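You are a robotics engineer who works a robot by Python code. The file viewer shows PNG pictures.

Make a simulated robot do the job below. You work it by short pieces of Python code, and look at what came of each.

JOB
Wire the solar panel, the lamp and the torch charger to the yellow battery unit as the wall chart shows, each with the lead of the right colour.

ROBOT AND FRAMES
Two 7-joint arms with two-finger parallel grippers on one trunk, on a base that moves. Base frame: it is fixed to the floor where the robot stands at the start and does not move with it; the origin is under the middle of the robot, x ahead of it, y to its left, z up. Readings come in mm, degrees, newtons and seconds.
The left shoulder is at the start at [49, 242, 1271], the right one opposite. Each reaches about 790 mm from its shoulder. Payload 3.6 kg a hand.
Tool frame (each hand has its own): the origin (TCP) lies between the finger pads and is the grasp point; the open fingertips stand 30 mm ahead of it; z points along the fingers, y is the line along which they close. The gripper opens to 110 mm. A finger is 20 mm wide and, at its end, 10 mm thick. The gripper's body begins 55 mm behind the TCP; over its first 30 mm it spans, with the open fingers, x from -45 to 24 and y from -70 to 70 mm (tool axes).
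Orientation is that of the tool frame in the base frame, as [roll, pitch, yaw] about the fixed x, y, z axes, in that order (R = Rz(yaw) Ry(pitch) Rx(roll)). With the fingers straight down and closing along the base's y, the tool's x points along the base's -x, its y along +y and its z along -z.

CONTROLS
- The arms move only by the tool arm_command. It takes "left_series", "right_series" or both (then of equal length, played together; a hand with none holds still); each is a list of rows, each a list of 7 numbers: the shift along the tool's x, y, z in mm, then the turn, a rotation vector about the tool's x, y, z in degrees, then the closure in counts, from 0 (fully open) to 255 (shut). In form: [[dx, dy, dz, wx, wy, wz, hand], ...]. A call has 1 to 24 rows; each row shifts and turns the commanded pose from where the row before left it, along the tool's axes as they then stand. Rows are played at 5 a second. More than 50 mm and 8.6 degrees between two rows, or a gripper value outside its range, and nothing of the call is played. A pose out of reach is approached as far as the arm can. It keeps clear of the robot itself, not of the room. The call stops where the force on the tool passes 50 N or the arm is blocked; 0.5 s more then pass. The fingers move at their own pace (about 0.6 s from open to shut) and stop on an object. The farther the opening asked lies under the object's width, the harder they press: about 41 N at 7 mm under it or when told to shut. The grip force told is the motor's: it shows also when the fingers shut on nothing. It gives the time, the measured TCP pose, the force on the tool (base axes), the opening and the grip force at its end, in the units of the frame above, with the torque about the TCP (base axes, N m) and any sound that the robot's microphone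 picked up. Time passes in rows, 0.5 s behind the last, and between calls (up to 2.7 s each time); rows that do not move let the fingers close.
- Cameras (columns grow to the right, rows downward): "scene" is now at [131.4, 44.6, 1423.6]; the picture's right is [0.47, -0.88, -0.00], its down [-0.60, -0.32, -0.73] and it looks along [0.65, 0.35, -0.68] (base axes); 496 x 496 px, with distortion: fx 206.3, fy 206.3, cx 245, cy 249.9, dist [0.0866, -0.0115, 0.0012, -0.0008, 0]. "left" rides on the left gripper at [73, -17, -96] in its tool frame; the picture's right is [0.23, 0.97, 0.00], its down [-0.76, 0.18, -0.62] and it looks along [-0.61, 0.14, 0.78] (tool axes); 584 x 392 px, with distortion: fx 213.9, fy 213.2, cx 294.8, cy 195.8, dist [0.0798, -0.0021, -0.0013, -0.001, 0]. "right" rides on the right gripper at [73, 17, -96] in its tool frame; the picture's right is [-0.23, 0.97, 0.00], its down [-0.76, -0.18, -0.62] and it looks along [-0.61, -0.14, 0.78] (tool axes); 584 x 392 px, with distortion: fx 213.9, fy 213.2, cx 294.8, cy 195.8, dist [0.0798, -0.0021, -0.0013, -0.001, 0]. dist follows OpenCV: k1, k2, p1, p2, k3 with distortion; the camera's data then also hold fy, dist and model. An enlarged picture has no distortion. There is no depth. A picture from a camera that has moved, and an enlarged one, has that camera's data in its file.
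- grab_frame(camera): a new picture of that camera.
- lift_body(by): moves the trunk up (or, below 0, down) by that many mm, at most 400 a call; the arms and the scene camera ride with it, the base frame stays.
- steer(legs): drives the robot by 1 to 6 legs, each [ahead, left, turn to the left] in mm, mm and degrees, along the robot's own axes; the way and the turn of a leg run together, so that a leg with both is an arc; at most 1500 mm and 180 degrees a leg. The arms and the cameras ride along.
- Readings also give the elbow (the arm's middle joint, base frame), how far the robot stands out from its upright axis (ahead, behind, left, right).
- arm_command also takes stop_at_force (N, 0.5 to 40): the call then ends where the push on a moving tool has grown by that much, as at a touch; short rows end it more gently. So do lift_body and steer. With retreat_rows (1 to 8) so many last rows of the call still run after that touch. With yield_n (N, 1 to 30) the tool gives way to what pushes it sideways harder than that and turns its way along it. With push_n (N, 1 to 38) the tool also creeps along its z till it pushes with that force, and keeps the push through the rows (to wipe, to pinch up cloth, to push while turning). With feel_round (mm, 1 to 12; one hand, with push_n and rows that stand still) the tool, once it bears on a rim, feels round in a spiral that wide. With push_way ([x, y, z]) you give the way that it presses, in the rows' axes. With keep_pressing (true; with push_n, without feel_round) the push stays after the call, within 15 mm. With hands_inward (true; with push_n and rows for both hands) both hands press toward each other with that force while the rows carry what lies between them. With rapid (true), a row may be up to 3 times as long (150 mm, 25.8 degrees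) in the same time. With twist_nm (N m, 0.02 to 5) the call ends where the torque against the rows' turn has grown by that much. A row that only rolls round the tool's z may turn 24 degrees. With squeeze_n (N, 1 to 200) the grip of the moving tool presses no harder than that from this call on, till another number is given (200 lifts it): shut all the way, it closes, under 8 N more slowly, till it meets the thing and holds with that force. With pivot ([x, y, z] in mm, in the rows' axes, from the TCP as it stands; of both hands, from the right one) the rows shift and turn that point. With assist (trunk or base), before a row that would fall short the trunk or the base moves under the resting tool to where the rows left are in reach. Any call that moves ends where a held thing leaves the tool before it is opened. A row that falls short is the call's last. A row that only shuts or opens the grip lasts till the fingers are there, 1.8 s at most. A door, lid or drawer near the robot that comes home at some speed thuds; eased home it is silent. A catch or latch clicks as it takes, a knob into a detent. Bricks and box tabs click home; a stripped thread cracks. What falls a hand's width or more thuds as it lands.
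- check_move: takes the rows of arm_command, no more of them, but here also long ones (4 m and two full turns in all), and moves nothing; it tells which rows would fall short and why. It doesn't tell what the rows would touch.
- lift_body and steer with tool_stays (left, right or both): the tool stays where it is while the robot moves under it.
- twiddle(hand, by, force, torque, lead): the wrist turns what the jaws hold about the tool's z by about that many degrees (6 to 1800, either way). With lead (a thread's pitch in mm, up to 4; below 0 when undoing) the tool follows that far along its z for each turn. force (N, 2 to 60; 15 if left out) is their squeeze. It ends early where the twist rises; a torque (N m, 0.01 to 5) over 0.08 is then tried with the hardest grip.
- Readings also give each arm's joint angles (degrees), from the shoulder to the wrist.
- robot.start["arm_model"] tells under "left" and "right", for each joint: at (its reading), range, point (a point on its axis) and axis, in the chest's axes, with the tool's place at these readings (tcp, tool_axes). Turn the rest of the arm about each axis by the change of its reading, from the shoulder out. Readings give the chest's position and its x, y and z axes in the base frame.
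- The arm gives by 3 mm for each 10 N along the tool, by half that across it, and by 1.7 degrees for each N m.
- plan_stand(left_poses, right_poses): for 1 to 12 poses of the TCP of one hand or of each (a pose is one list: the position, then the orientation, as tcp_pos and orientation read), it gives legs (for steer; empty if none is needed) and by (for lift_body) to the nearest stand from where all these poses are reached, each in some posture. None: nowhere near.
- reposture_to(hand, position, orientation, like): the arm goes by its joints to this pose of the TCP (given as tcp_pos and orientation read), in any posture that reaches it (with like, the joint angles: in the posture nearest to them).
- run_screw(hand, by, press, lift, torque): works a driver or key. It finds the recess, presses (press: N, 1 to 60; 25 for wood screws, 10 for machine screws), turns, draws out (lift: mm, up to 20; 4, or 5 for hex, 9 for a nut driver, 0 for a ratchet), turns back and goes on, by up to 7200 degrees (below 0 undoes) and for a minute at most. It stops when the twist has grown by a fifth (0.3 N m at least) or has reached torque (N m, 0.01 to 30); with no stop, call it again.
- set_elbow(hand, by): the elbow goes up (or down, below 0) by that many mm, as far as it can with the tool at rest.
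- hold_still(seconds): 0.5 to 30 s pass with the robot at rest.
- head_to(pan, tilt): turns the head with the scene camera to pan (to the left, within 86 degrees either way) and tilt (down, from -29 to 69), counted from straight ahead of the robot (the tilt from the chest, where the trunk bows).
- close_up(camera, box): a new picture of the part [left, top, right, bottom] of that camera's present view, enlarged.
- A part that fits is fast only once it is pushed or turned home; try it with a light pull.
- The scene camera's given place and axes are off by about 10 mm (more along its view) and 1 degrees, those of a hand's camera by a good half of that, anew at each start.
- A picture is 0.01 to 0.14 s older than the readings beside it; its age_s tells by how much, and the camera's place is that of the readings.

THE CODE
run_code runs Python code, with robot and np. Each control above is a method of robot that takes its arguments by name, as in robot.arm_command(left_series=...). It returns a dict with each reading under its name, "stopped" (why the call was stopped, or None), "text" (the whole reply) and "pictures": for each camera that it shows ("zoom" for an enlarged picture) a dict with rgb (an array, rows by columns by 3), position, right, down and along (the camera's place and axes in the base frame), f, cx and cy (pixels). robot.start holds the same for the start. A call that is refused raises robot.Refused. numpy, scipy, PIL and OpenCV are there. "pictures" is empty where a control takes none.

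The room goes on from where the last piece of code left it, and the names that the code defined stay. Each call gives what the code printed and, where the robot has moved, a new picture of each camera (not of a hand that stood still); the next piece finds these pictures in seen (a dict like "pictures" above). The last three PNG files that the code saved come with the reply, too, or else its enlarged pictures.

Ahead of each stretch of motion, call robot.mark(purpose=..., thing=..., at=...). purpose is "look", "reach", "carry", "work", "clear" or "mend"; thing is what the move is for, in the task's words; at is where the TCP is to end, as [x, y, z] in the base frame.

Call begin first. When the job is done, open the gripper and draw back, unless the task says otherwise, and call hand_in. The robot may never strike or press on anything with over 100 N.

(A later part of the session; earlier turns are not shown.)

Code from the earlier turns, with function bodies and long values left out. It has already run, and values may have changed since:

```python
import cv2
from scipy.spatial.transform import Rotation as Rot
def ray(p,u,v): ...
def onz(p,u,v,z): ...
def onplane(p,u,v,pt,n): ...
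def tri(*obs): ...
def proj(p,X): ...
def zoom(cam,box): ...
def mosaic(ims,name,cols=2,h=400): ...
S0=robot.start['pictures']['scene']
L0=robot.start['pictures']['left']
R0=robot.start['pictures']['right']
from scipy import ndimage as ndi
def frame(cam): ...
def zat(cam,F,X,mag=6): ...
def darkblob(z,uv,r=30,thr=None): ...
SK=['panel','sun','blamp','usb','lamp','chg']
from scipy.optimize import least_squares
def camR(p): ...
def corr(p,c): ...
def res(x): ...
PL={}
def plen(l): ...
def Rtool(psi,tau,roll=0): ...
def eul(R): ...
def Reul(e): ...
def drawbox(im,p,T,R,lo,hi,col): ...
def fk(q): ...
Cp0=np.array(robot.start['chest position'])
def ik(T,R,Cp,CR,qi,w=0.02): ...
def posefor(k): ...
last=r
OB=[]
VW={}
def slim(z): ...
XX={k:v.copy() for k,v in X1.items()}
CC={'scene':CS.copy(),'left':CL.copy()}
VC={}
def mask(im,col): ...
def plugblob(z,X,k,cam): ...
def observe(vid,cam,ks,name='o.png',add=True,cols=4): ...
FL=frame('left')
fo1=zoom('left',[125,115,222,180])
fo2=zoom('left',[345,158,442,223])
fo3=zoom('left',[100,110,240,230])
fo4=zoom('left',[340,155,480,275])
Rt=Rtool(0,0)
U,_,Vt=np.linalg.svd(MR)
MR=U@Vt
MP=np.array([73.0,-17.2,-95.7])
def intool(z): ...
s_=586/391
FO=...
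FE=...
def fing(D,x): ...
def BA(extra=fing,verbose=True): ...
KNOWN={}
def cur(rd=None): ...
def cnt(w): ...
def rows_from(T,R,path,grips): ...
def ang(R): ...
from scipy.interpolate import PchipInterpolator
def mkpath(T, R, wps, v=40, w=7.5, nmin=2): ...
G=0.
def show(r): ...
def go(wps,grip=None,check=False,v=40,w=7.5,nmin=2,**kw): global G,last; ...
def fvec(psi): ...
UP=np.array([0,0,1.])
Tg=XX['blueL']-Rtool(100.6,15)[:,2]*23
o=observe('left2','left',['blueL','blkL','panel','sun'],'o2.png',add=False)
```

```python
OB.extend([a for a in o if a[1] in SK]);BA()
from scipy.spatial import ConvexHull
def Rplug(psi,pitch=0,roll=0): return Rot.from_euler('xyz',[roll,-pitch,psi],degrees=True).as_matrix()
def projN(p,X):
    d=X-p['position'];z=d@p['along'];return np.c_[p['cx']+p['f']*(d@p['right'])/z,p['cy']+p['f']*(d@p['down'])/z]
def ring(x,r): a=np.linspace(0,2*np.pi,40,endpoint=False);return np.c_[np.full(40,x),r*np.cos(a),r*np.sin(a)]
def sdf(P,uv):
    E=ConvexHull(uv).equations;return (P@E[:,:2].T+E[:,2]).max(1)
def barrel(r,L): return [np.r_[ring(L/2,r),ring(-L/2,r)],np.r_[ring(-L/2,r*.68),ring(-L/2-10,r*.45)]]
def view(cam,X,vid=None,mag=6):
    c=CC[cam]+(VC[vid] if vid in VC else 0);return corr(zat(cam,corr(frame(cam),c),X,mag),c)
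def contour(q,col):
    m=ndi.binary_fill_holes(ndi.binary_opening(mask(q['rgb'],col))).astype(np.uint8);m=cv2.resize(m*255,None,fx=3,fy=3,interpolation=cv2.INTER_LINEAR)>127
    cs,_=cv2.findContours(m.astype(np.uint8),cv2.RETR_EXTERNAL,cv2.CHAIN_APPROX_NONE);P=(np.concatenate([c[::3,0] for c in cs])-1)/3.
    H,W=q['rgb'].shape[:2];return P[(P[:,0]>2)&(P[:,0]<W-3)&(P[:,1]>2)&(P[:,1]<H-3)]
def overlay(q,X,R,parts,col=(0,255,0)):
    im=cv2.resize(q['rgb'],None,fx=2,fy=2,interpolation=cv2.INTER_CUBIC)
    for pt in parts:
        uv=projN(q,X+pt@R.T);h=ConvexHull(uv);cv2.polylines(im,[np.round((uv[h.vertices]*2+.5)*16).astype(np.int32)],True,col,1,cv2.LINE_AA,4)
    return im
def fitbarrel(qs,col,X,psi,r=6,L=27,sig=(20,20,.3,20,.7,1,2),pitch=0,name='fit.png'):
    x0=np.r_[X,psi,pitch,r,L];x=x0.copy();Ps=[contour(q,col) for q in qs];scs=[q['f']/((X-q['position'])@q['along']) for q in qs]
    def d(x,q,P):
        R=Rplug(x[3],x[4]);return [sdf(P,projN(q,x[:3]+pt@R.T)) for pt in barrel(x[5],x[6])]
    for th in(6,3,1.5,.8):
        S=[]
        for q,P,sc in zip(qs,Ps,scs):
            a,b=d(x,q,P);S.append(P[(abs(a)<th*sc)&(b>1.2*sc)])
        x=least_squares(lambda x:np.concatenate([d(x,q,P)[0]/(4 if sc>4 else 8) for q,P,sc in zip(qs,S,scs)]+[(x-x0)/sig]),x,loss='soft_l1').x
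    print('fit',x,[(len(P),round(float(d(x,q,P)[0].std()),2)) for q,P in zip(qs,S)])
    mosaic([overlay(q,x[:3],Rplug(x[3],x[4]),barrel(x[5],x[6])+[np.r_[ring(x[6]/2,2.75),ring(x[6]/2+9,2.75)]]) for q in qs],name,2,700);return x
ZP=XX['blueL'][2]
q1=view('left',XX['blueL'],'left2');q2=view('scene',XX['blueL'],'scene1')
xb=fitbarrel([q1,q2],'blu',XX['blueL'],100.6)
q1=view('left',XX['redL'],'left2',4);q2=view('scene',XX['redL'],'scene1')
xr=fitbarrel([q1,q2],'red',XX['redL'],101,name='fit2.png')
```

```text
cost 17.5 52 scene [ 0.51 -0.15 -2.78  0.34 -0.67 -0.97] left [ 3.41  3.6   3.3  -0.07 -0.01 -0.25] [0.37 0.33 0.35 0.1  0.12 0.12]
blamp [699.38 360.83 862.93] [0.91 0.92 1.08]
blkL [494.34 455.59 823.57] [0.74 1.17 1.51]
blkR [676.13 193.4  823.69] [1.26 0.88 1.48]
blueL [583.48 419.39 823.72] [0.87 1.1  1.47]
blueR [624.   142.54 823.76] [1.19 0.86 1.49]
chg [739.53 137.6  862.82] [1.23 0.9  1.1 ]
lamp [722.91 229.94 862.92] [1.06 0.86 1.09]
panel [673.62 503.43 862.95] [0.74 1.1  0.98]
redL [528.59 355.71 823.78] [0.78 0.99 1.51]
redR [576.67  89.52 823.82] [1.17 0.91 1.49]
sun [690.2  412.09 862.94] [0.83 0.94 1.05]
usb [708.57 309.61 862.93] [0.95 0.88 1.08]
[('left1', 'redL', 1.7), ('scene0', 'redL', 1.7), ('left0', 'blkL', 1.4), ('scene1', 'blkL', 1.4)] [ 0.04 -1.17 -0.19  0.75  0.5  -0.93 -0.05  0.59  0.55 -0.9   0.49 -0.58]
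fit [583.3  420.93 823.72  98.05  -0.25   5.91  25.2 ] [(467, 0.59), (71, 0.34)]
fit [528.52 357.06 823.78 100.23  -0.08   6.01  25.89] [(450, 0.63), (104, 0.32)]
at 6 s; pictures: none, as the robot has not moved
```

View /workdir/runs/start0/fit.png

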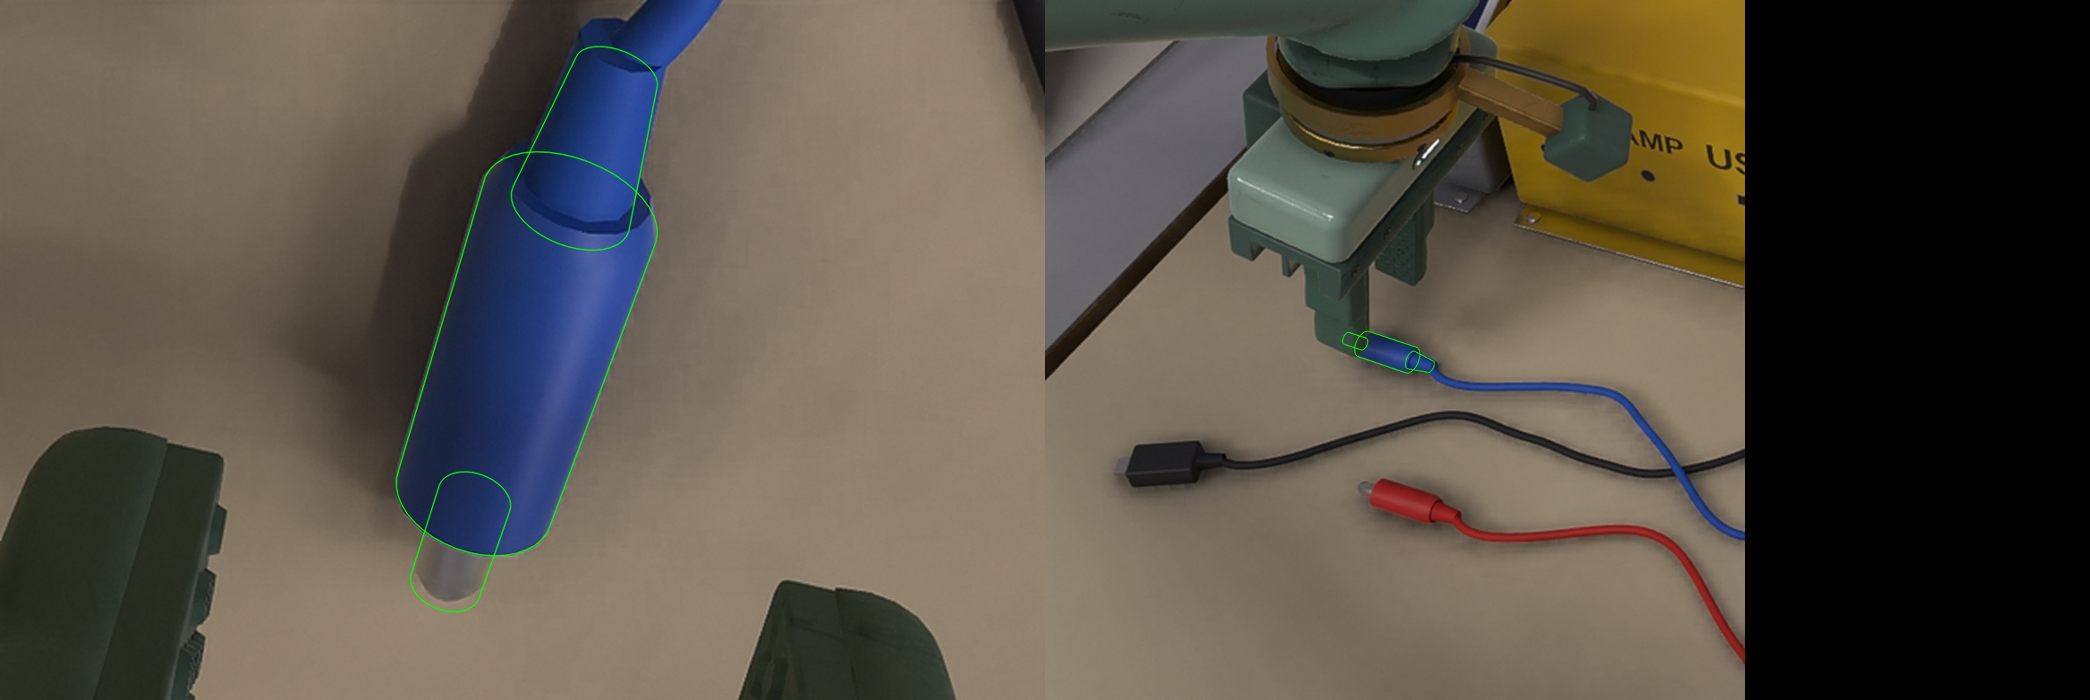

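View /workdir/runs/start0/fit2.png

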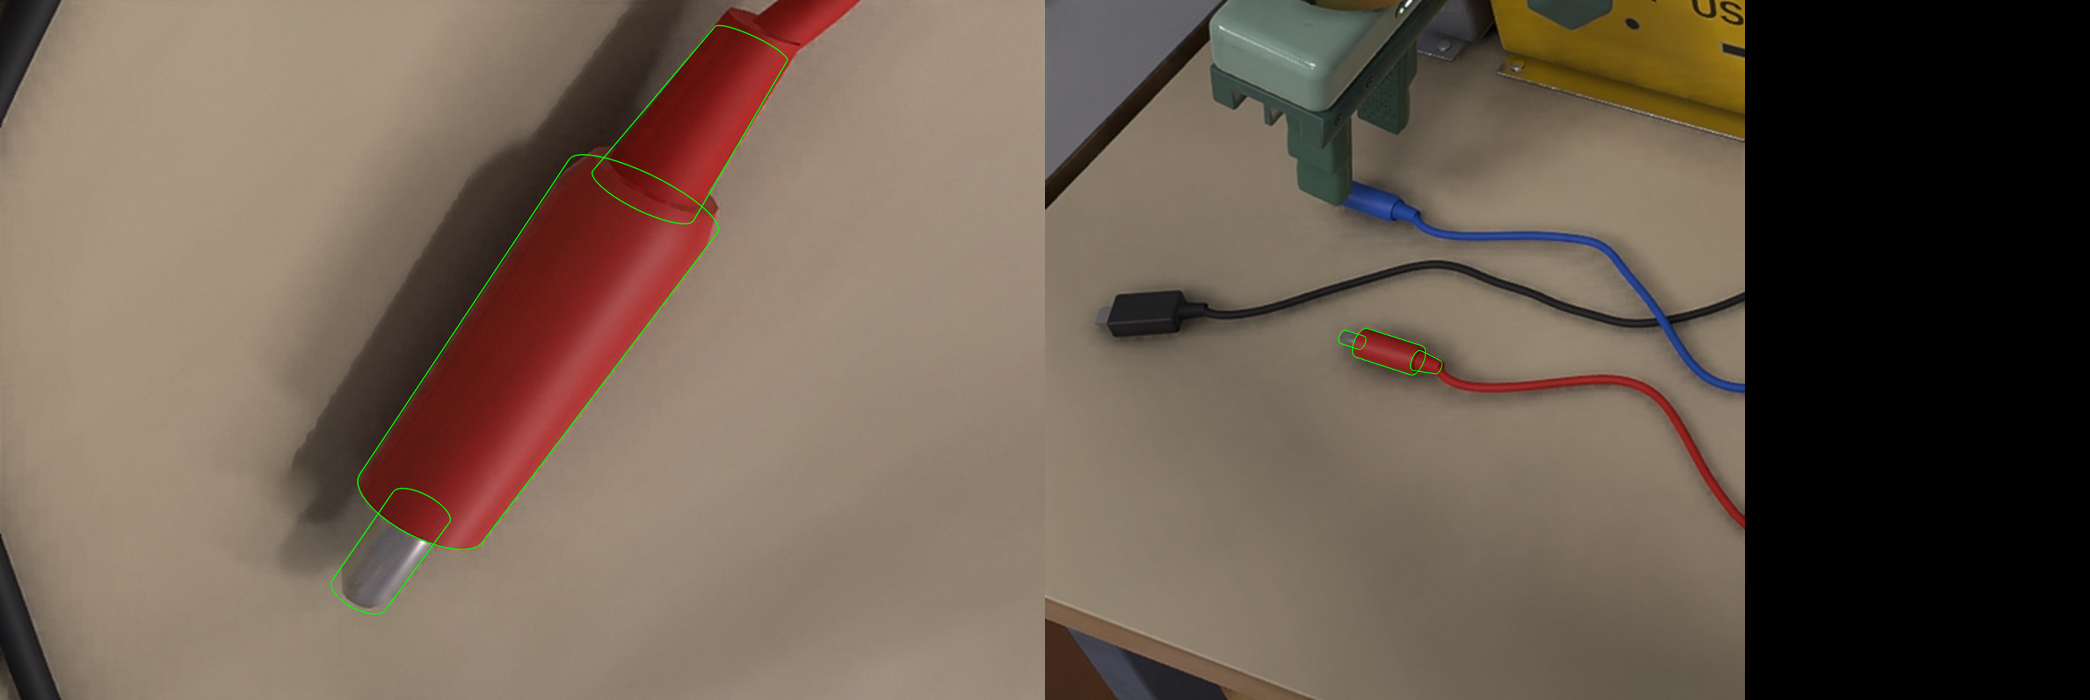

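```python
ZT=817.8
def grasp_pose(X,psi,tau,back=2.5,clear=1.0):
    t=np.radians(tau);z=ZT+clear+30*np.cos(t)+10*np.sin(t);h=z-X[2]
    return np.array(X)-fvec(psi)*(back+h*np.tan(t))+UP*h
def grip(c,nrows=1,**kw):
    global last,G
    last=robot.arm_command(left_series=[[0,0,0,0,0,0,float(c)]]*nrows,**kw);G=float(c);show(last)
Tg=grasp_pose(xb[:3],xb[3],8);print(Tg)
robot.mark(purpose='reach',thing='blue lead',at=[float(a) for a in Tg])
go([(Tg,(xb[3],8,0))],grip=cnt(26),v=15,stop_at_force=5)
if not last['stopped']: grip(255)
def inhand_barrel(col,X,psi,name):
    T,R=cur();F=frame('left');Rc=camR(F)@MR.T;Tc=F['position']-Rc@MP
    q1=view('left',X,None,4)
    x=fitbarrel([q1],col,X,psi,L=25.6,sig=(20,20,.3,20,5,.1,1),name=name)
    return x
q1=view('left',xb[:3],None,4);q2=view('scene',xb[:3],'scene1')
mosaic([overlay(q,xb[:3],Rplug(xb[3]),barrel(6,25.6)+[np.r_[ring(12.8,2.75),ring(21.8,2.75)]]) for q in(q1,q2)],'a1.png',2,700)
```

```text
[584.16 414.81 849.9 ]
stop: None | t 7.6 tcp [585.4, 415.7, 851.3] ang [98.29  8.1  -0.1 ] F [-1.2, 0.0, 0.6] M [0.01, 0.05, 0.0] w 26.2 gf 0.4 q [58.9, 63.8, -82.1, 71.6, 95.1, -76.2, 132.2] el [335.5, 394.7, 1179.2] chest [179.2, -111.5, 1272.0]
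["left joints allow a turn about the tool's z of: [300.0, -40.0]"]
err [0.55 0.92 1.63] [ 0.19  0.13 -0.1 ]
stop: None | t 8.1 tcp [585.8, 415.4, 851.2] ang [98.3  8.1 -0. ] F [0.4, 0.6, 1.0] M [0.0, 0.02, 0.02] w 10.6 gf 40.8 q [58.9, 63.7, -82.1, 71.5, 95.2, -76.3, 132.2] el [334.7, 396.9, 1177.0] chest [179.5, -111.5, 1271.9]
['left_mean force: [-1.25, 0.28, 1.92]', "left joints allow a turn about the tool's z of: [300.0, -40.0]"]
at 8 s; pictures: scene, left
```

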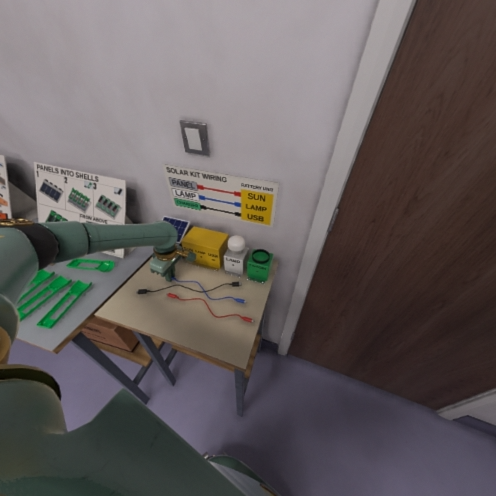

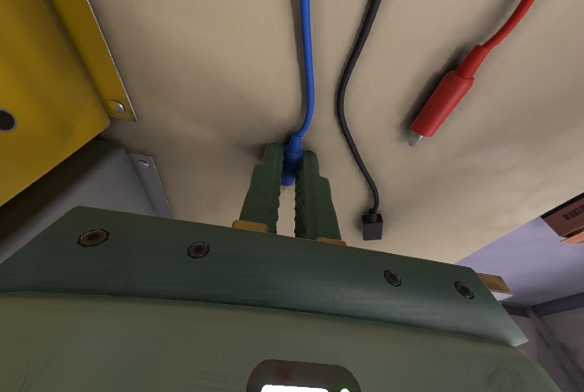

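```python
def toolview(X,mag=5):
    # picture with the camera's data in a level frame that rides with the tool: origin TCP, x along the plug, z up
    F=frame('left');Rl=Rtool(0,TAU)
    def conv(z):
        q=dict(z);q['position']=Rl@MP;q['right'],q['down'],q['along']=(Rl@MR).T;return corr(q,CC['left'])
    return conv(zat('left',conv(F),X,mag))
def sceneintool(X):
    T,R=cur();M=Rtool(0,TAU)@R.T;q=view('scene',T+M.T@X,'scene1');q['position']=M@(q['position']-T)
    for k in('right','down','along'): q[k]=M@q[k]
    return q
def fingers(w):
    import itertools
    return [np.array(list(itertools.product([-10,10],[s*w/2,s*(w/2+10)],[5,30])),float)@Rtool(0,TAU).T for s in(1,-1)]
BAR=[np.r_[ring(12.8,6),ring(-12.8,6),ring(-14.2,5.2)],np.r_[ring(-14.2,4.2),ring(-24.2,2.9)],np.r_[ring(12.8,2.75),ring(19.5,2.75),ring(21.8,1.6)]]
TAU=8;T,R=cur();Xh=Rtool(0,TAU)@R.T@(xb[:3]-T);print(Xh);Xh[1]=0
q1=toolview(Xh);q2=sceneintool(Xh)
mosaic([overlay(q,Xh,np.eye(3),BAR+[f-Xh for f in fingers(10.6)]) for q in(q1,q2)],'a1.png',2,640)
o=observe('left3','left',['sun'],'o2.png',add=False)
q1=view('left',XX['redL'],None,3);fitbarrel([q1],'red',xr[:3],100.2,name='fit2.png')
```

```text
[  5.6    1.01 -27.78]
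left3 sun [0.3  2.11]
fit [526.45 358.63 823.77 100.01  -0.05   6.08  26.27] [(388, 0.63)]
at 8 s; pictures: a1.png, o2.png
```

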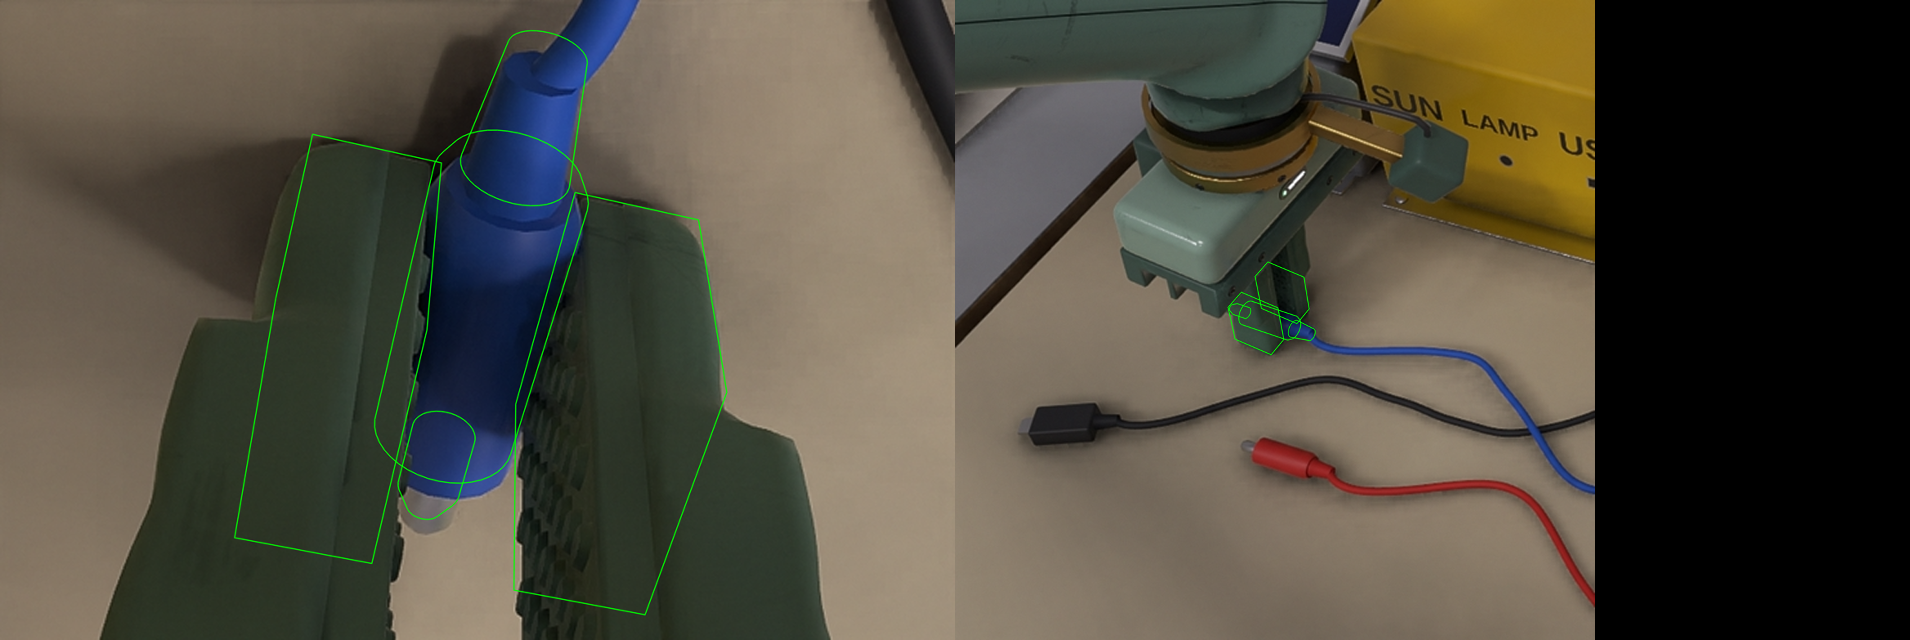

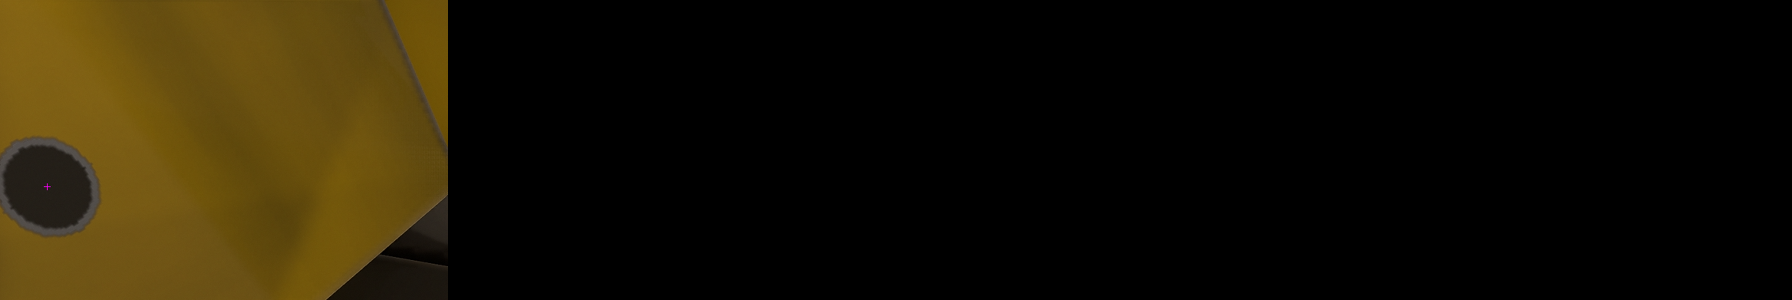

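```python
yawN=10.2;n=fvec(yawN);lat=fvec(yawN+90)
Xh=np.array([6.3,0,-26.2]);tip=Xh+[21.8,0,0]
def tcp_for(sock,gap): return XX[sock]-n*(tip[0]+gap)-lat*tip[1]-UP*tip[2]
T,R=cur();Tp=tcp_for('blamp',10)
robot.mark(purpose='carry',thing='blue lead to LAMP socket of the battery unit',at=[float(a) for a in Tp])
go([(T+UP*20+(Tp-T)*[.08,.08,0],(90,8,0)),(Tp-n*22+lat*8+UP*2,(28,8,0)),(Tp,(yawN,8,0))],v=25)
def lookpre(sock,parts,others=(),name='a1.png',Rp=np.eye(3)):
    T,R=cur();M=Rtool(0,TAU)@R.T;S=M@(XX[sock]-T)
    q1=toolview(Xh+[14,0,0],4);q2=sceneintool(Xh+[14,0,0])
    mosaic([overlay(q,Xh,np.eye(3),[p@Rp.T for p in parts]+[ring(0,3)+S-Xh]) for q in(q1,q2)],name,2,640);print('socket in hand frame',S,'tip',tip)
    return q1,q2
q1,q2=lookpre('blamp',BAR)
o=observe('left4','left',['panel','sun','blamp','usb','lamp'],'o2.png',add=False)
```

```text
stop: None | t 11.1 tcp [659.8, 352.8, 888.1] ang [10.17  8.4  -0.2 ] F [0.8, -0.3, 0.0] M [0.05, -0.04, 0.0] w 10.6 gf 41.1 q [62.2, 58.1, -76.5, 70.9, 96.0, -74.5, 45.0] el [364.1, 379.3, 1174.8] chest [178.5, -112.3, 1273.4]
["left joints allow a turn about the tool's z of: [210.0, -120.0]"]
err [-1.72 -1.3  -0.9 ] [-0.06  0.36 -0.21]
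socket in hand frame [ 39.87   1.11 -25.54] tip [ 28.1   0.  -26.2]
left4 panel [-0.71  1.64]
left4 sun [-0.71  1.57]
left4 blamp [0.26 1.71]
left4 usb [-0.44  1.7 ]
left4 lamp [-0.1   1.81]
at 11 s; pictures: scene, left, a1.png, o2.png
```

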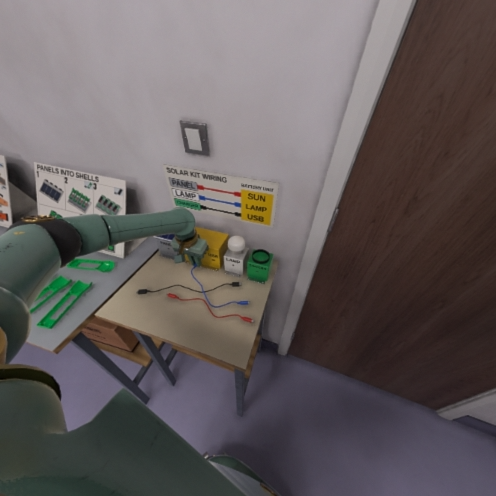

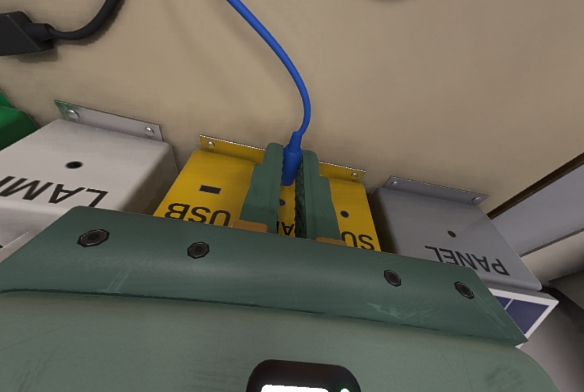

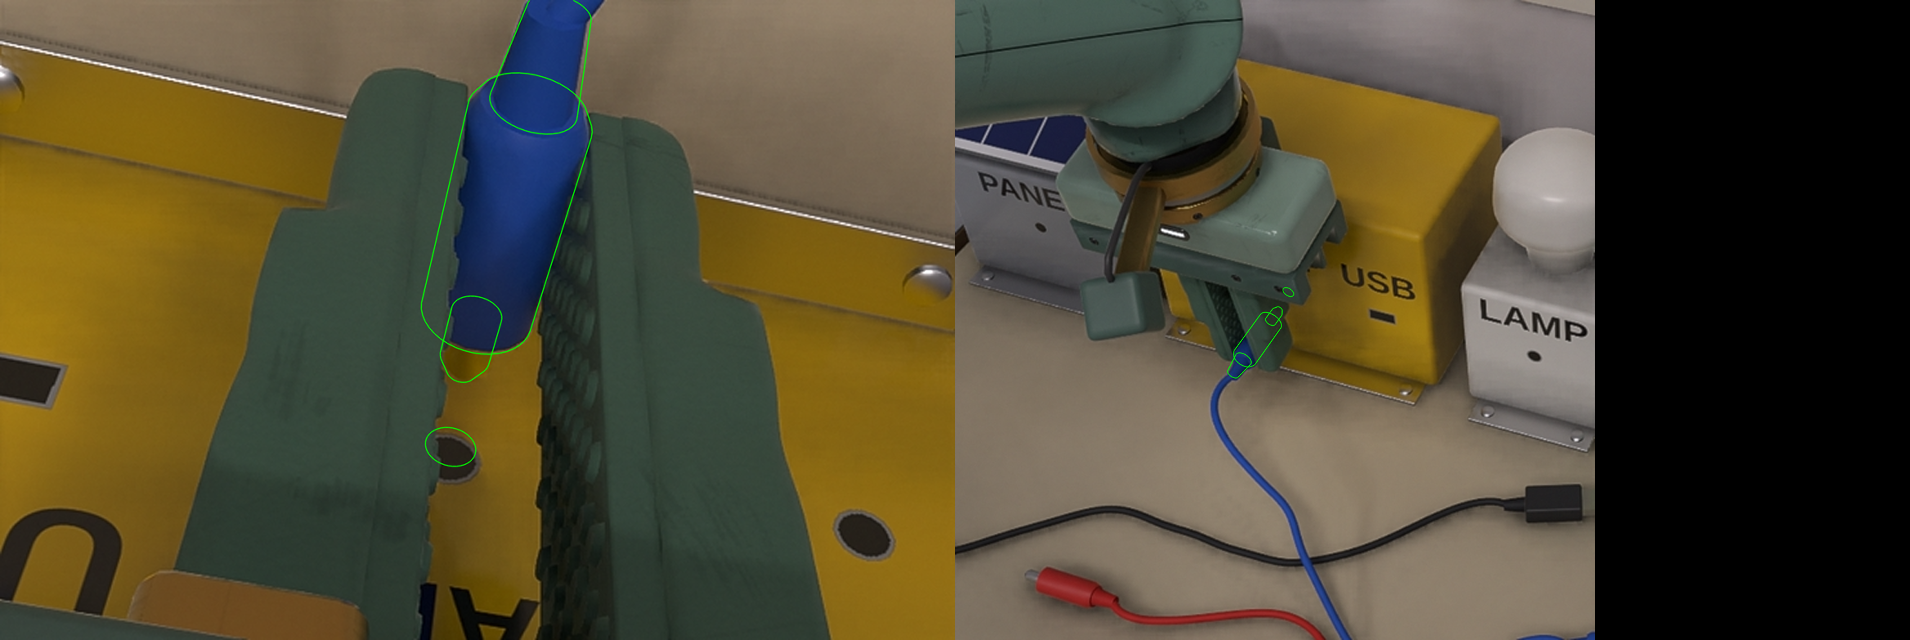

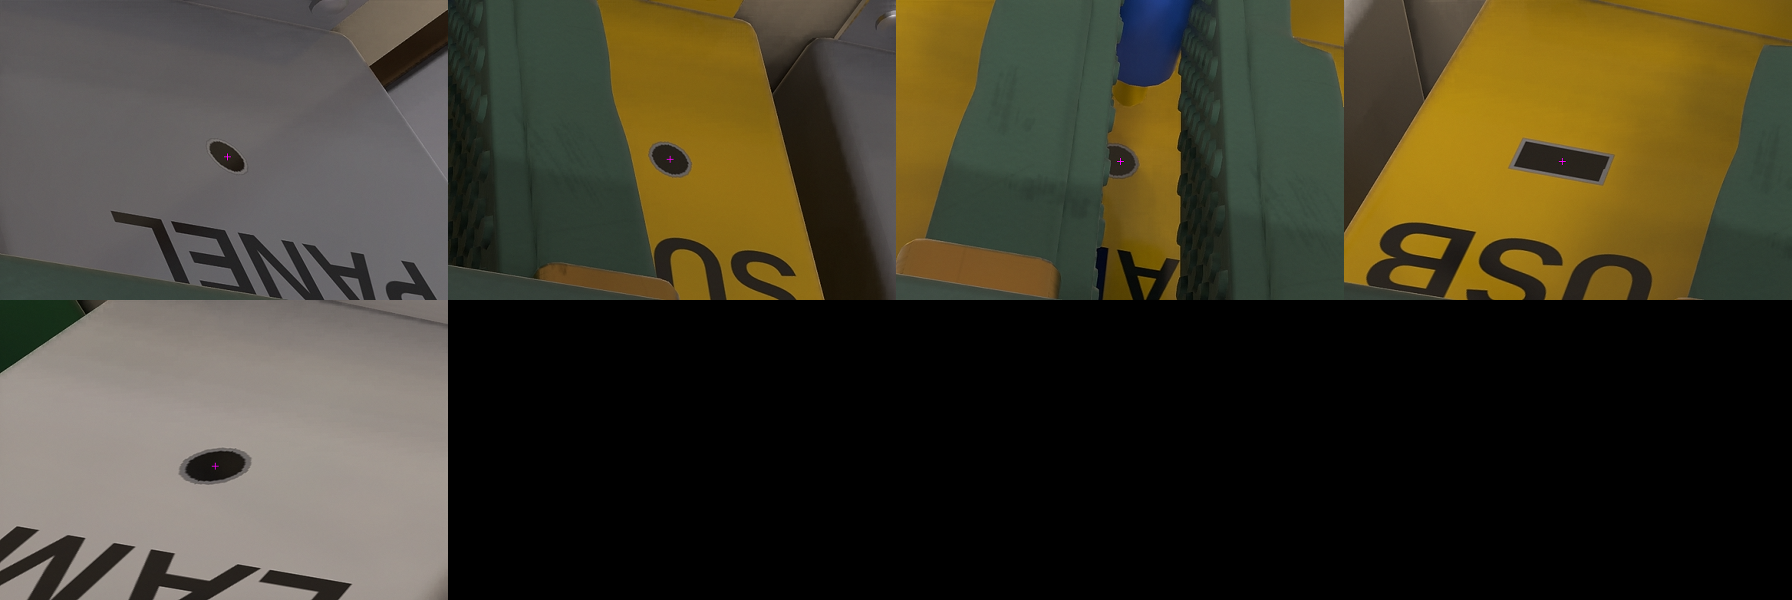

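```python
OB.extend([a for a in o if a[1]!='blamp']);BA()
def sock_in_hand(sock,vid):
    F=frame('left');q=corr(F,CC['left']+VC[vid]);d=camR(q).T@(XX[sock]-q['position'])
    h=corr(intool(F),CC['left']);Xt=h['position']+camR(h)@d;nt=camR(h)@camR(q).T@n
    return Rtool(0,TAU)@Xt,Rtool(0,TAU)@nt
print(VC['left4'],sock_in_hand('blamp','left4'))
q1=toolview(Xh+[4,0,0],5);q2=sceneintool(Xh)
mosaic([overlay(q1,Xh,np.eye(3),BAR+[f-Xh for f in fingers(11.4)]),q1['rgb']],'a1.png',2,640)
```

```text
cost 19.7 56 scene [ 0.82 -0.33 -3.02  0.38 -0.66 -1.02] left [ 3.47  3.41  3.19 -0.15 -0.03 -0.29] [0.29 0.31 0.34 0.1  0.09 0.1 ]
blamp [700.09 360.83 863.38] [0.68 0.6  0.77]
blkL [494.96 455.41 823.84] [0.69 0.96 1.28]
blkR [677.06 193.33 823.97] [1.06 0.68 1.24]
blueL [584.17 419.32 823.99] [0.77 0.86 1.23]
blueR [624.89 142.41 824.04] [0.99 0.69 1.25]
chg [740.44 137.51 863.29] [0.93 0.66 0.79]
lamp [723.79 229.93 863.36] [0.73 0.6  0.74]
panel [674.21 503.49 863.44] [0.62 0.72 0.7 ]
redL [529.28 355.58 824.05] [0.69 0.82 1.27]
redR [577.55  89.35 824.09] [0.98 0.76 1.26]
sun [690.8  412.03 863.39] [0.61 0.6  0.73]
usb [709.33 309.6  863.39] [0.69 0.55 0.75]
[('left1', 'redL', 1.7), ('scene0', 'redL', 1.7), ('left0', 'blkL', 1.5), ('scene1', 'blkL', 1.4)] [ 0.21 -1.15 -0.03  0.68  0.45 -0.81 -0.12  0.63  0.7  -1.15  0.61 -0.79]
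[ 0.28 -0.87 -0.14  0.02  0.    0.01] (array([ 41.07,   1.07, -24.54]), array([ 1.  ,  0.  , -0.01]))
at 11 s; pictures: a1.png
```

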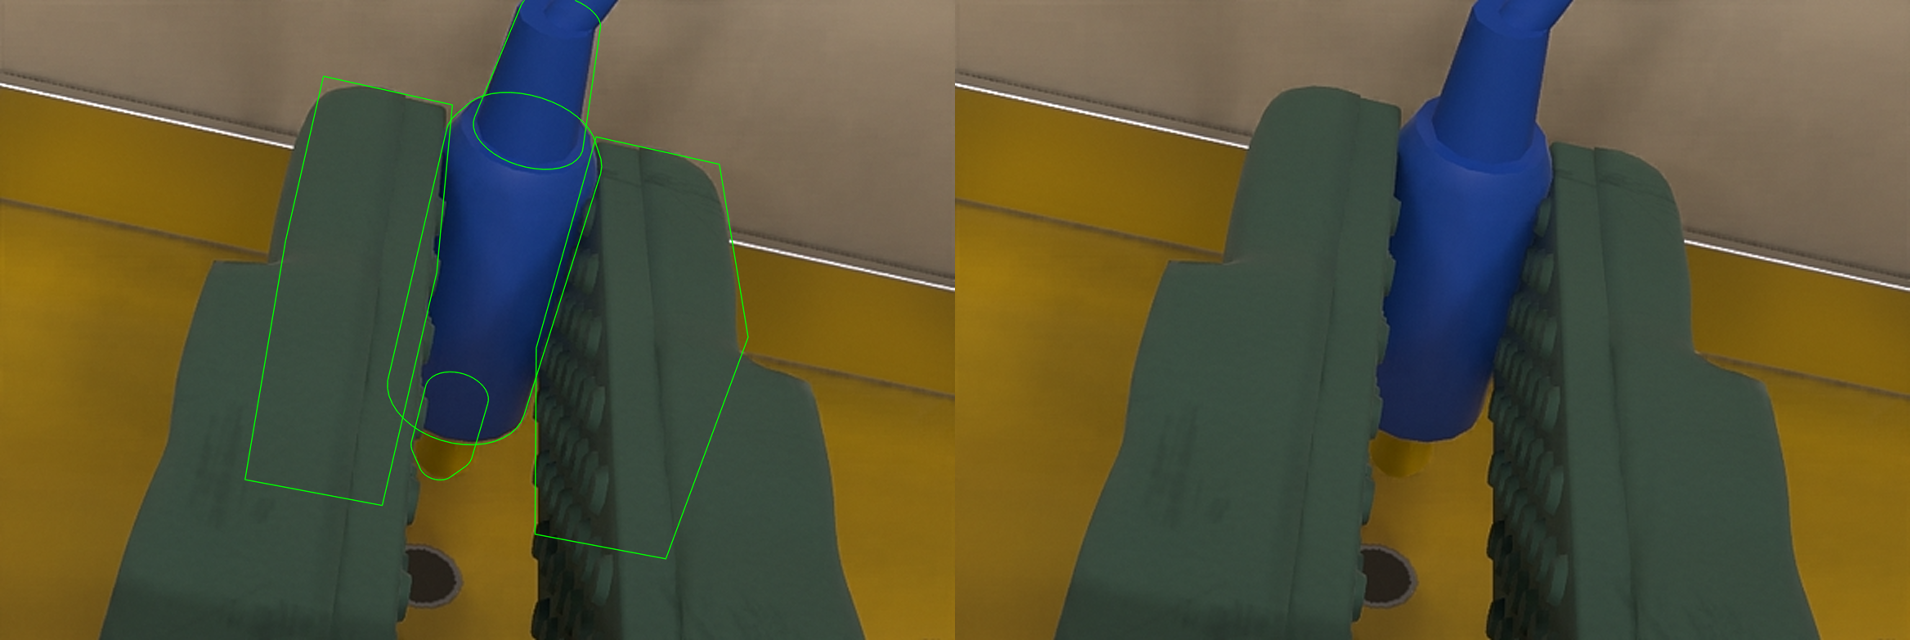

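```python
def step(ds,grips=None,rots=None,**kw):
    # ds: shifts in the level hand frame (ahead along the plug, left, up)
    global last,G
    Rl=Rtool(0,TAU);gs=grips or [G]*len(ds);rots=rots or [(0,0,0)]*len(ds)
    rows=[[float(a) for a in np.r_[Rl.T@np.array(d,float),Rl.T@np.array(w,float),g]] for d,w,g in zip(ds,rots,gs)]
    last=robot.arm_command(left_series=rows,**kw);G=gs[-1];show(last)
NV=[5]
def locate(sock,ks,quiet=False):
    # the socket in the hand frame, from the visible neighbouring sockets
    F=frame('left');ob=[];ims=[]
    for k in ks:
        z=zat('left',corr(F,CC['left']),XX[k]);q=corr(z,CC['left']);uv=proj(q,XX[k]);sc=z['f']/((XX[k]-q['position'])@q['along'])
        bb=darkblob(z,uv,r=int(max(25,14*sc)));ob.append((k,slim(z),*bb[1],max(.6,.15*sc)))
    f=lambda c:np.r_[np.concatenate([(proj(corr(z,CC['left']+c),XX[k])-[u,v])/s for k,z,u,v,s in ob]),c/[.8,.8,.8,.06,.06,.06]]
    s=least_squares(f,np.zeros(6),loss='soft_l1');vid='left%d'%NV[0];NV[0]+=1;VC[vid]=s.x;VW[vid]='left';S,nn=sock_in_hand(sock,vid)
    print('socket in hand',S,'minus tip',S-tip,'normal deg',np.degrees(nn[1:]),'res',s.fun);return S,[(vid,)+a for a in ob]
def pic(parts,S=None,name='a1.png',Rp=np.eye(3),sp=None):
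    q1=toolview(Xh+[8,0,0],5);q2=sceneintool(Xh+[8,0,0]);ps=[p@Rp.T for p in parts]+([] if S is None else [(ring(0,3) if sp is None else sp)+S-Xh])
    mosaic([overlay(q1,Xh,np.eye(3),ps),q1['rgb'],overlay(q2,Xh,np.eye(3),ps),q2['rgb']],name,2,560)
tip=np.array([27.9,0,-26.4])
robot.mark(purpose='work',thing='blue lead into LAMP socket of the battery unit',at=[float(a) for a in tcp_for('blamp',-9)])
step([(6,1.1,1.8),(6,0,0)],stop_at_force=4)
S,ob=locate('blamp',['panel','sun','usb','lamp']);pic(BAR,S)
```

```text
stop: None | t 12.1 tcp [670.8, 356.7, 889.3] ang [10.26  8.3  -0.3 ] F [1.3, -0.3, 0.4] M [0.0, 0.0, 0.01] w 10.6 gf 40.6 q [62.9, 56.0, -75.9, 66.6, 96.9, -75.1, 42.7] el [371.6, 374.5, 1174.2] chest [178.4, -112.2, 1273.4]
["left joints allow a turn about the tool's z of: [210.0, -130.0]"]
socket in hand [ 29.39  -1.16 -25.64] minus tip [ 1.49 -1.16  0.76] normal deg [-0.03 -0.38] res [-0.18 -0.12  0.23 -0.    0.12  0.02 -0.15 -0.04  0.1  -1.26 -0.12  0.23 -0.24 -0.07]
at 12 s; pictures: scene, left, a1.png
```

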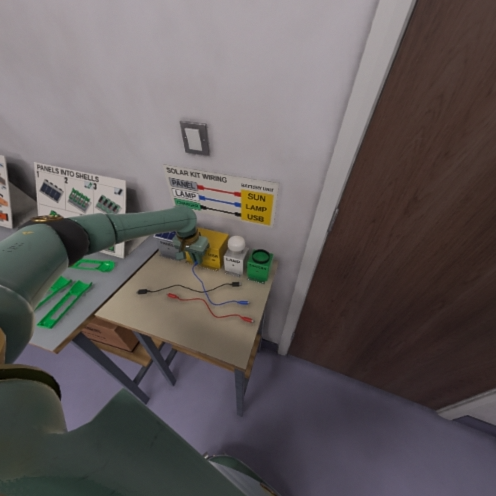

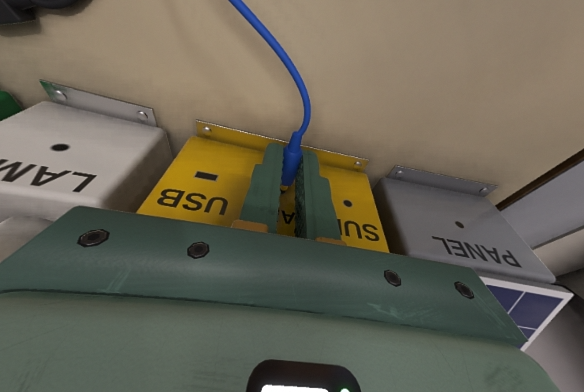

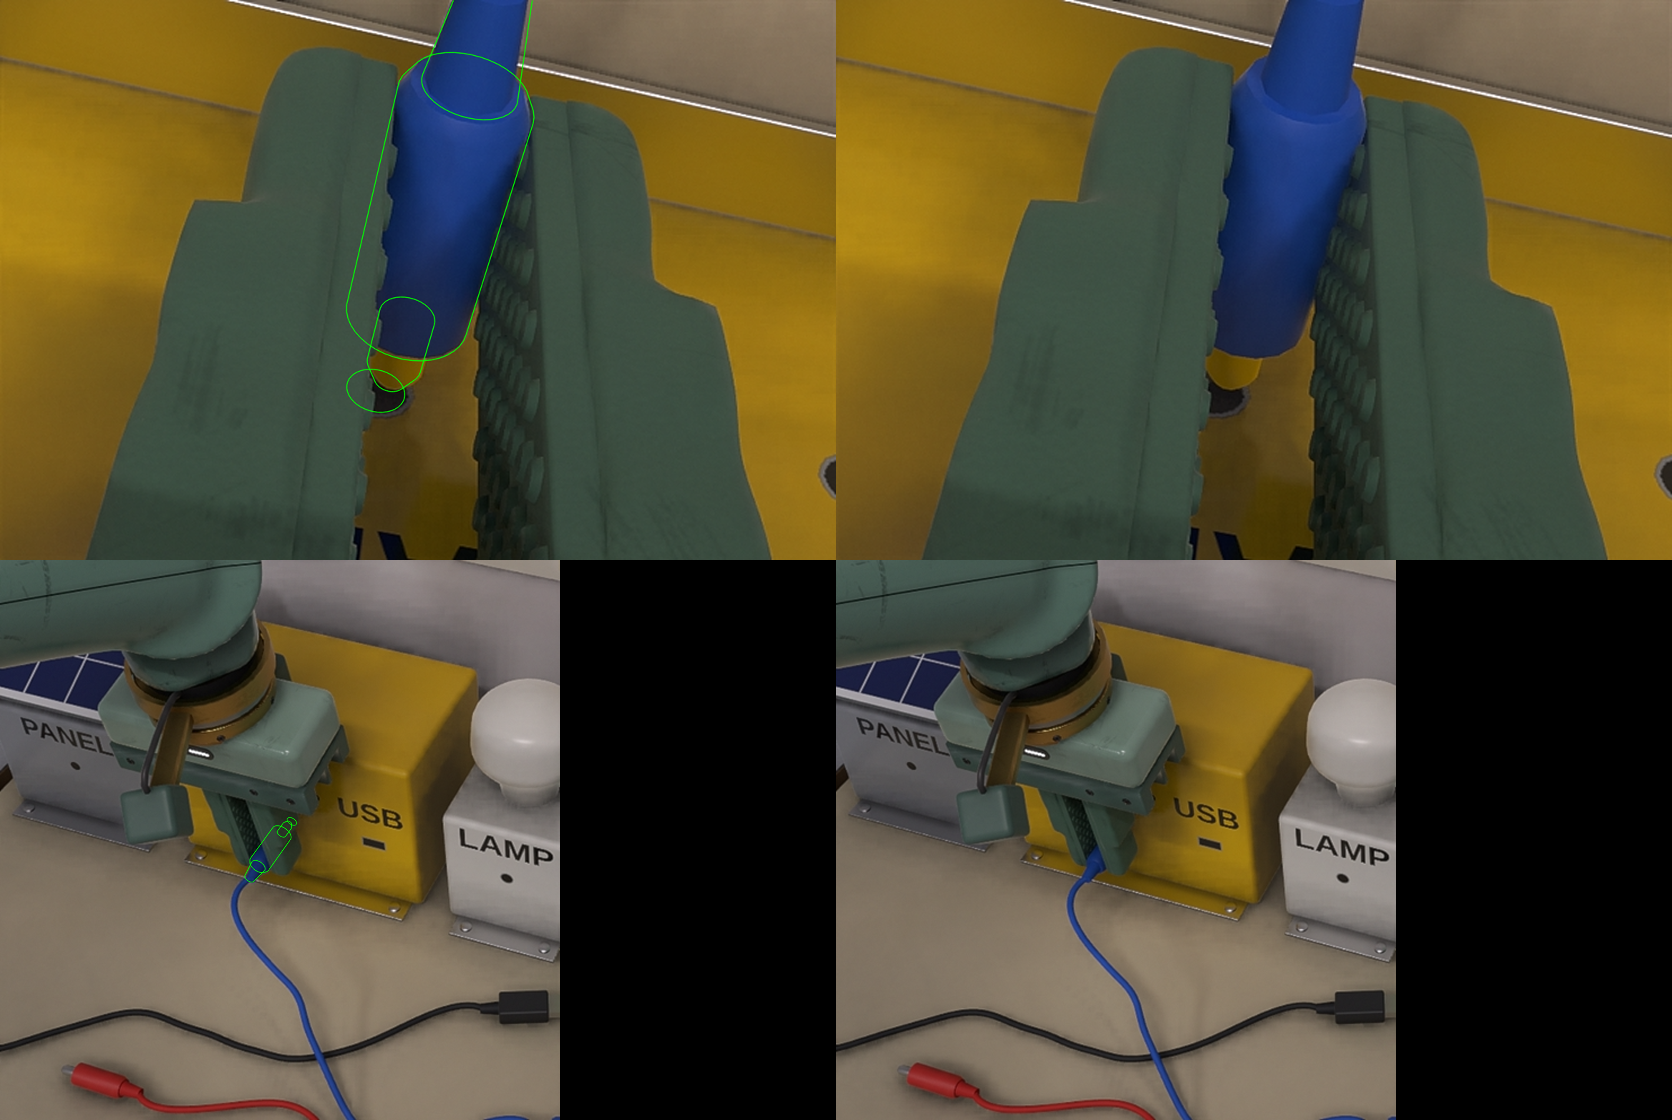

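```python
step([(1,-.6,1.0),(2,0,0),(2,0,0),(2,0,0),(2,0,0),(2,0,0),(2,0,0)],stop_at_force=10)
S,ob=locate('blamp',['panel','sun','usb','lamp']);pic(BAR,S)
```

```text
stop: stopped in row 7 (left hand): the force on the tool changed by as much as was asked; the commanded pose now lies on the row's line, as far along as the tool got | t 14.0 tcp [677.3, 356.2, 890.9] ang [ 9.7  7.6 -0. ] F [-2.9, 0.5, -1.3] M [0.0, 0.1, 0.05] w 10.6 gf 41.0 q [63.7, 54.2, -75.6, 63.6, 97.8, -76.8, 41.1] el [376.8, 368.7, 1172.1] chest [178.1, -112.2, 1273.4]
["left joints allow a turn about the tool's z of: [210.0, -130.0]", "stopped in row 7 (left hand): the force on the tool changed by as much as was asked; the commanded pose now lies on the row's line, as far along as the tool got"]
socket in hand [ 22.95   0.18 -26.7 ] minus tip [-4.95  0.18 -0.3 ] normal deg [0.57 0.33] res [ 0.   -0.25  0.18 -0.04  0.19  0.06 -0.21  0.18  1.68 -0.23 -0.71  0.13  0.07 -0.51]
at 14 s; pictures: scene, left, a1.png
```

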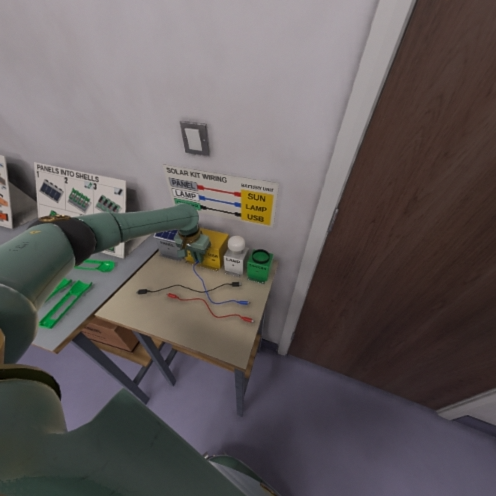

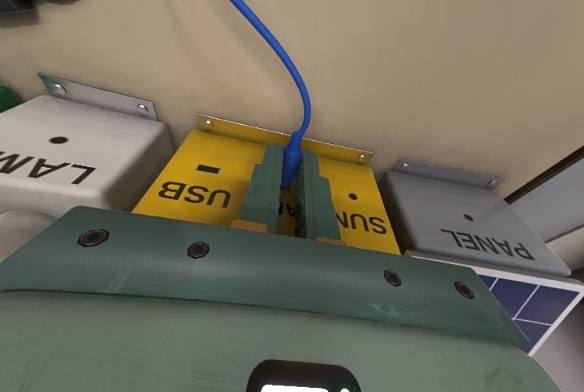

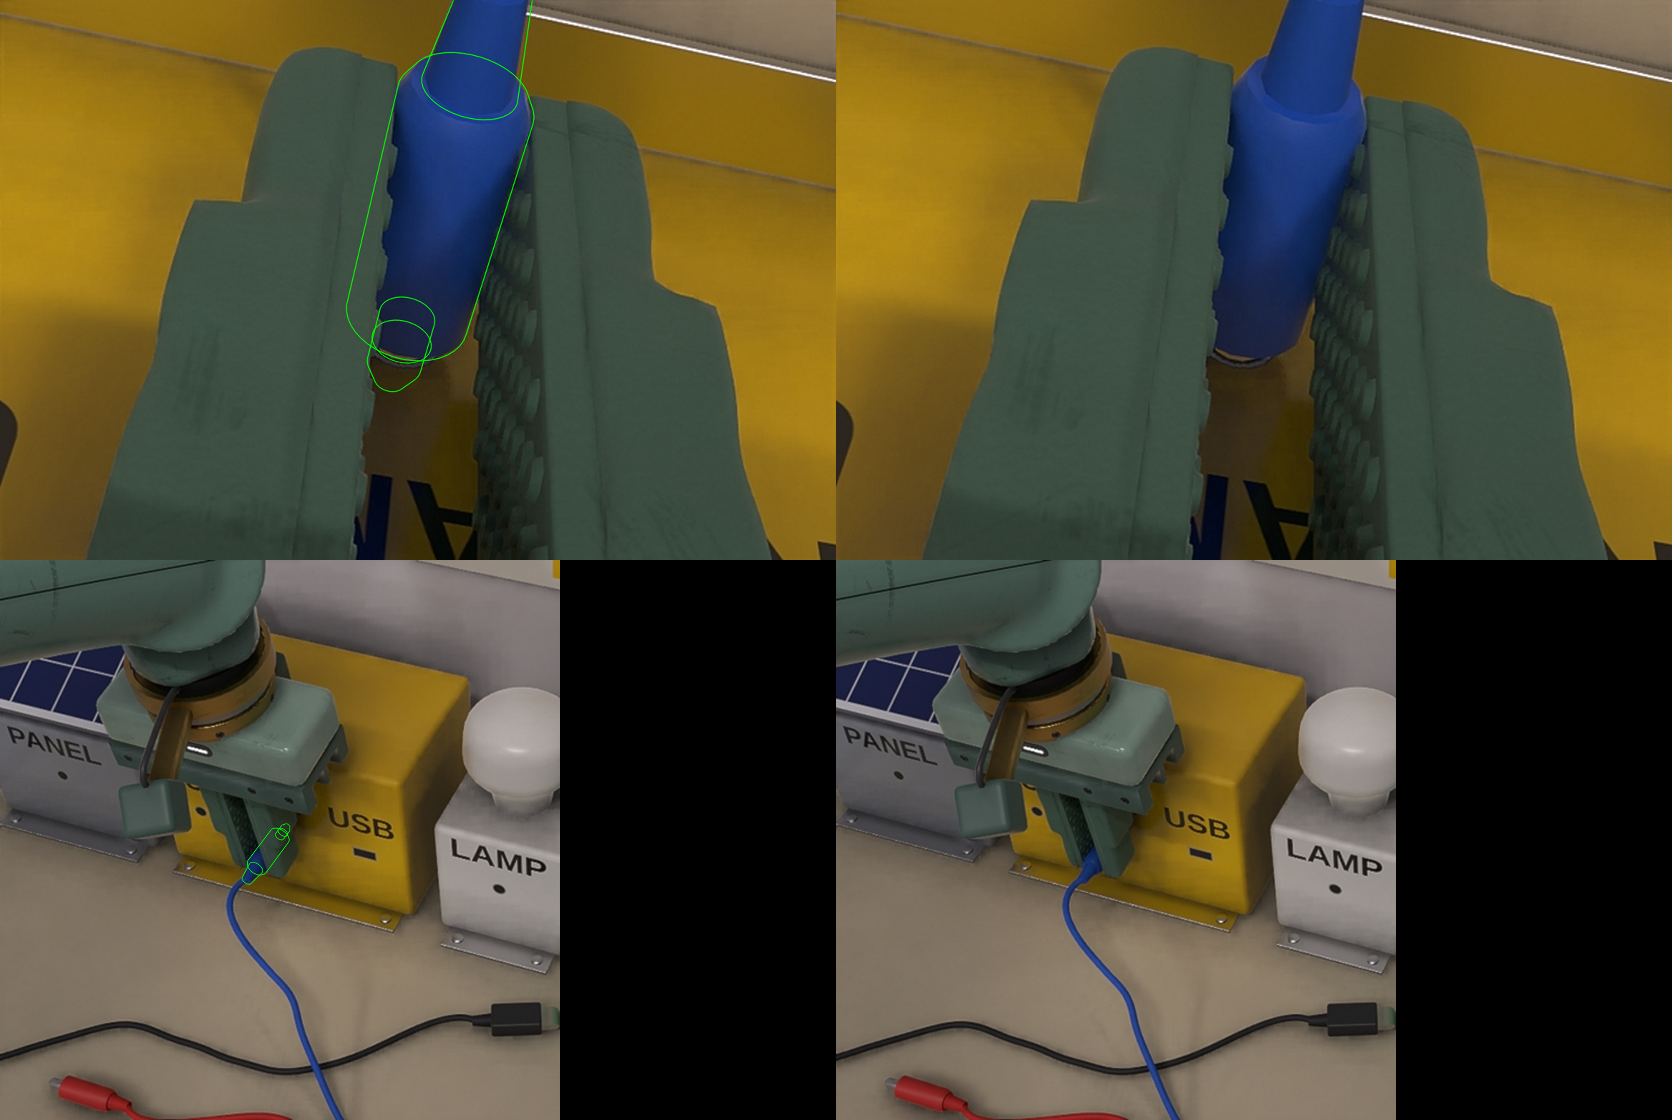

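```python
def way(): return [float(a) for a in Rtool(0,TAU).T@[1,0,0]]
step([(0,0,0)]*4,push_n=22,push_way=way())
S,ob=locate('blamp',['panel','sun','usb','lamp']);pic(BAR,S)
```

```text
stop: None | t 15.0 tcp [682.5, 357.5, 890.0] ang [10.1  7.5 -0. ] F [-13.0, -2.4, 0.3] M [-0.03, 0.24, 0.01] w 10.6 gf 40.9 q [64.1, 52.8, -75.3, 61.1, 98.1, -77.2, 40.4] el [385.6, 360.7, 1170.9] chest [177.5, -112.4, 1272.9]
['left_mean force: [-9.1, -1.37, -0.35]', "left joints allow a turn about the tool's z of: [210.0, -130.0]", 'heard: snap']
socket in hand [ 18.77   0.15 -26.65] minus tip [-9.13  0.15 -0.25] normal deg [0.18 0.42] res [ 0.07 -0.25  0.09 -0.05 -0.07  0.15 -0.14  0.31 -0.32  1.3  -1.03 -0.06 -0.05 -0.82]
at 15 s; pictures: scene, left, a1.png
```

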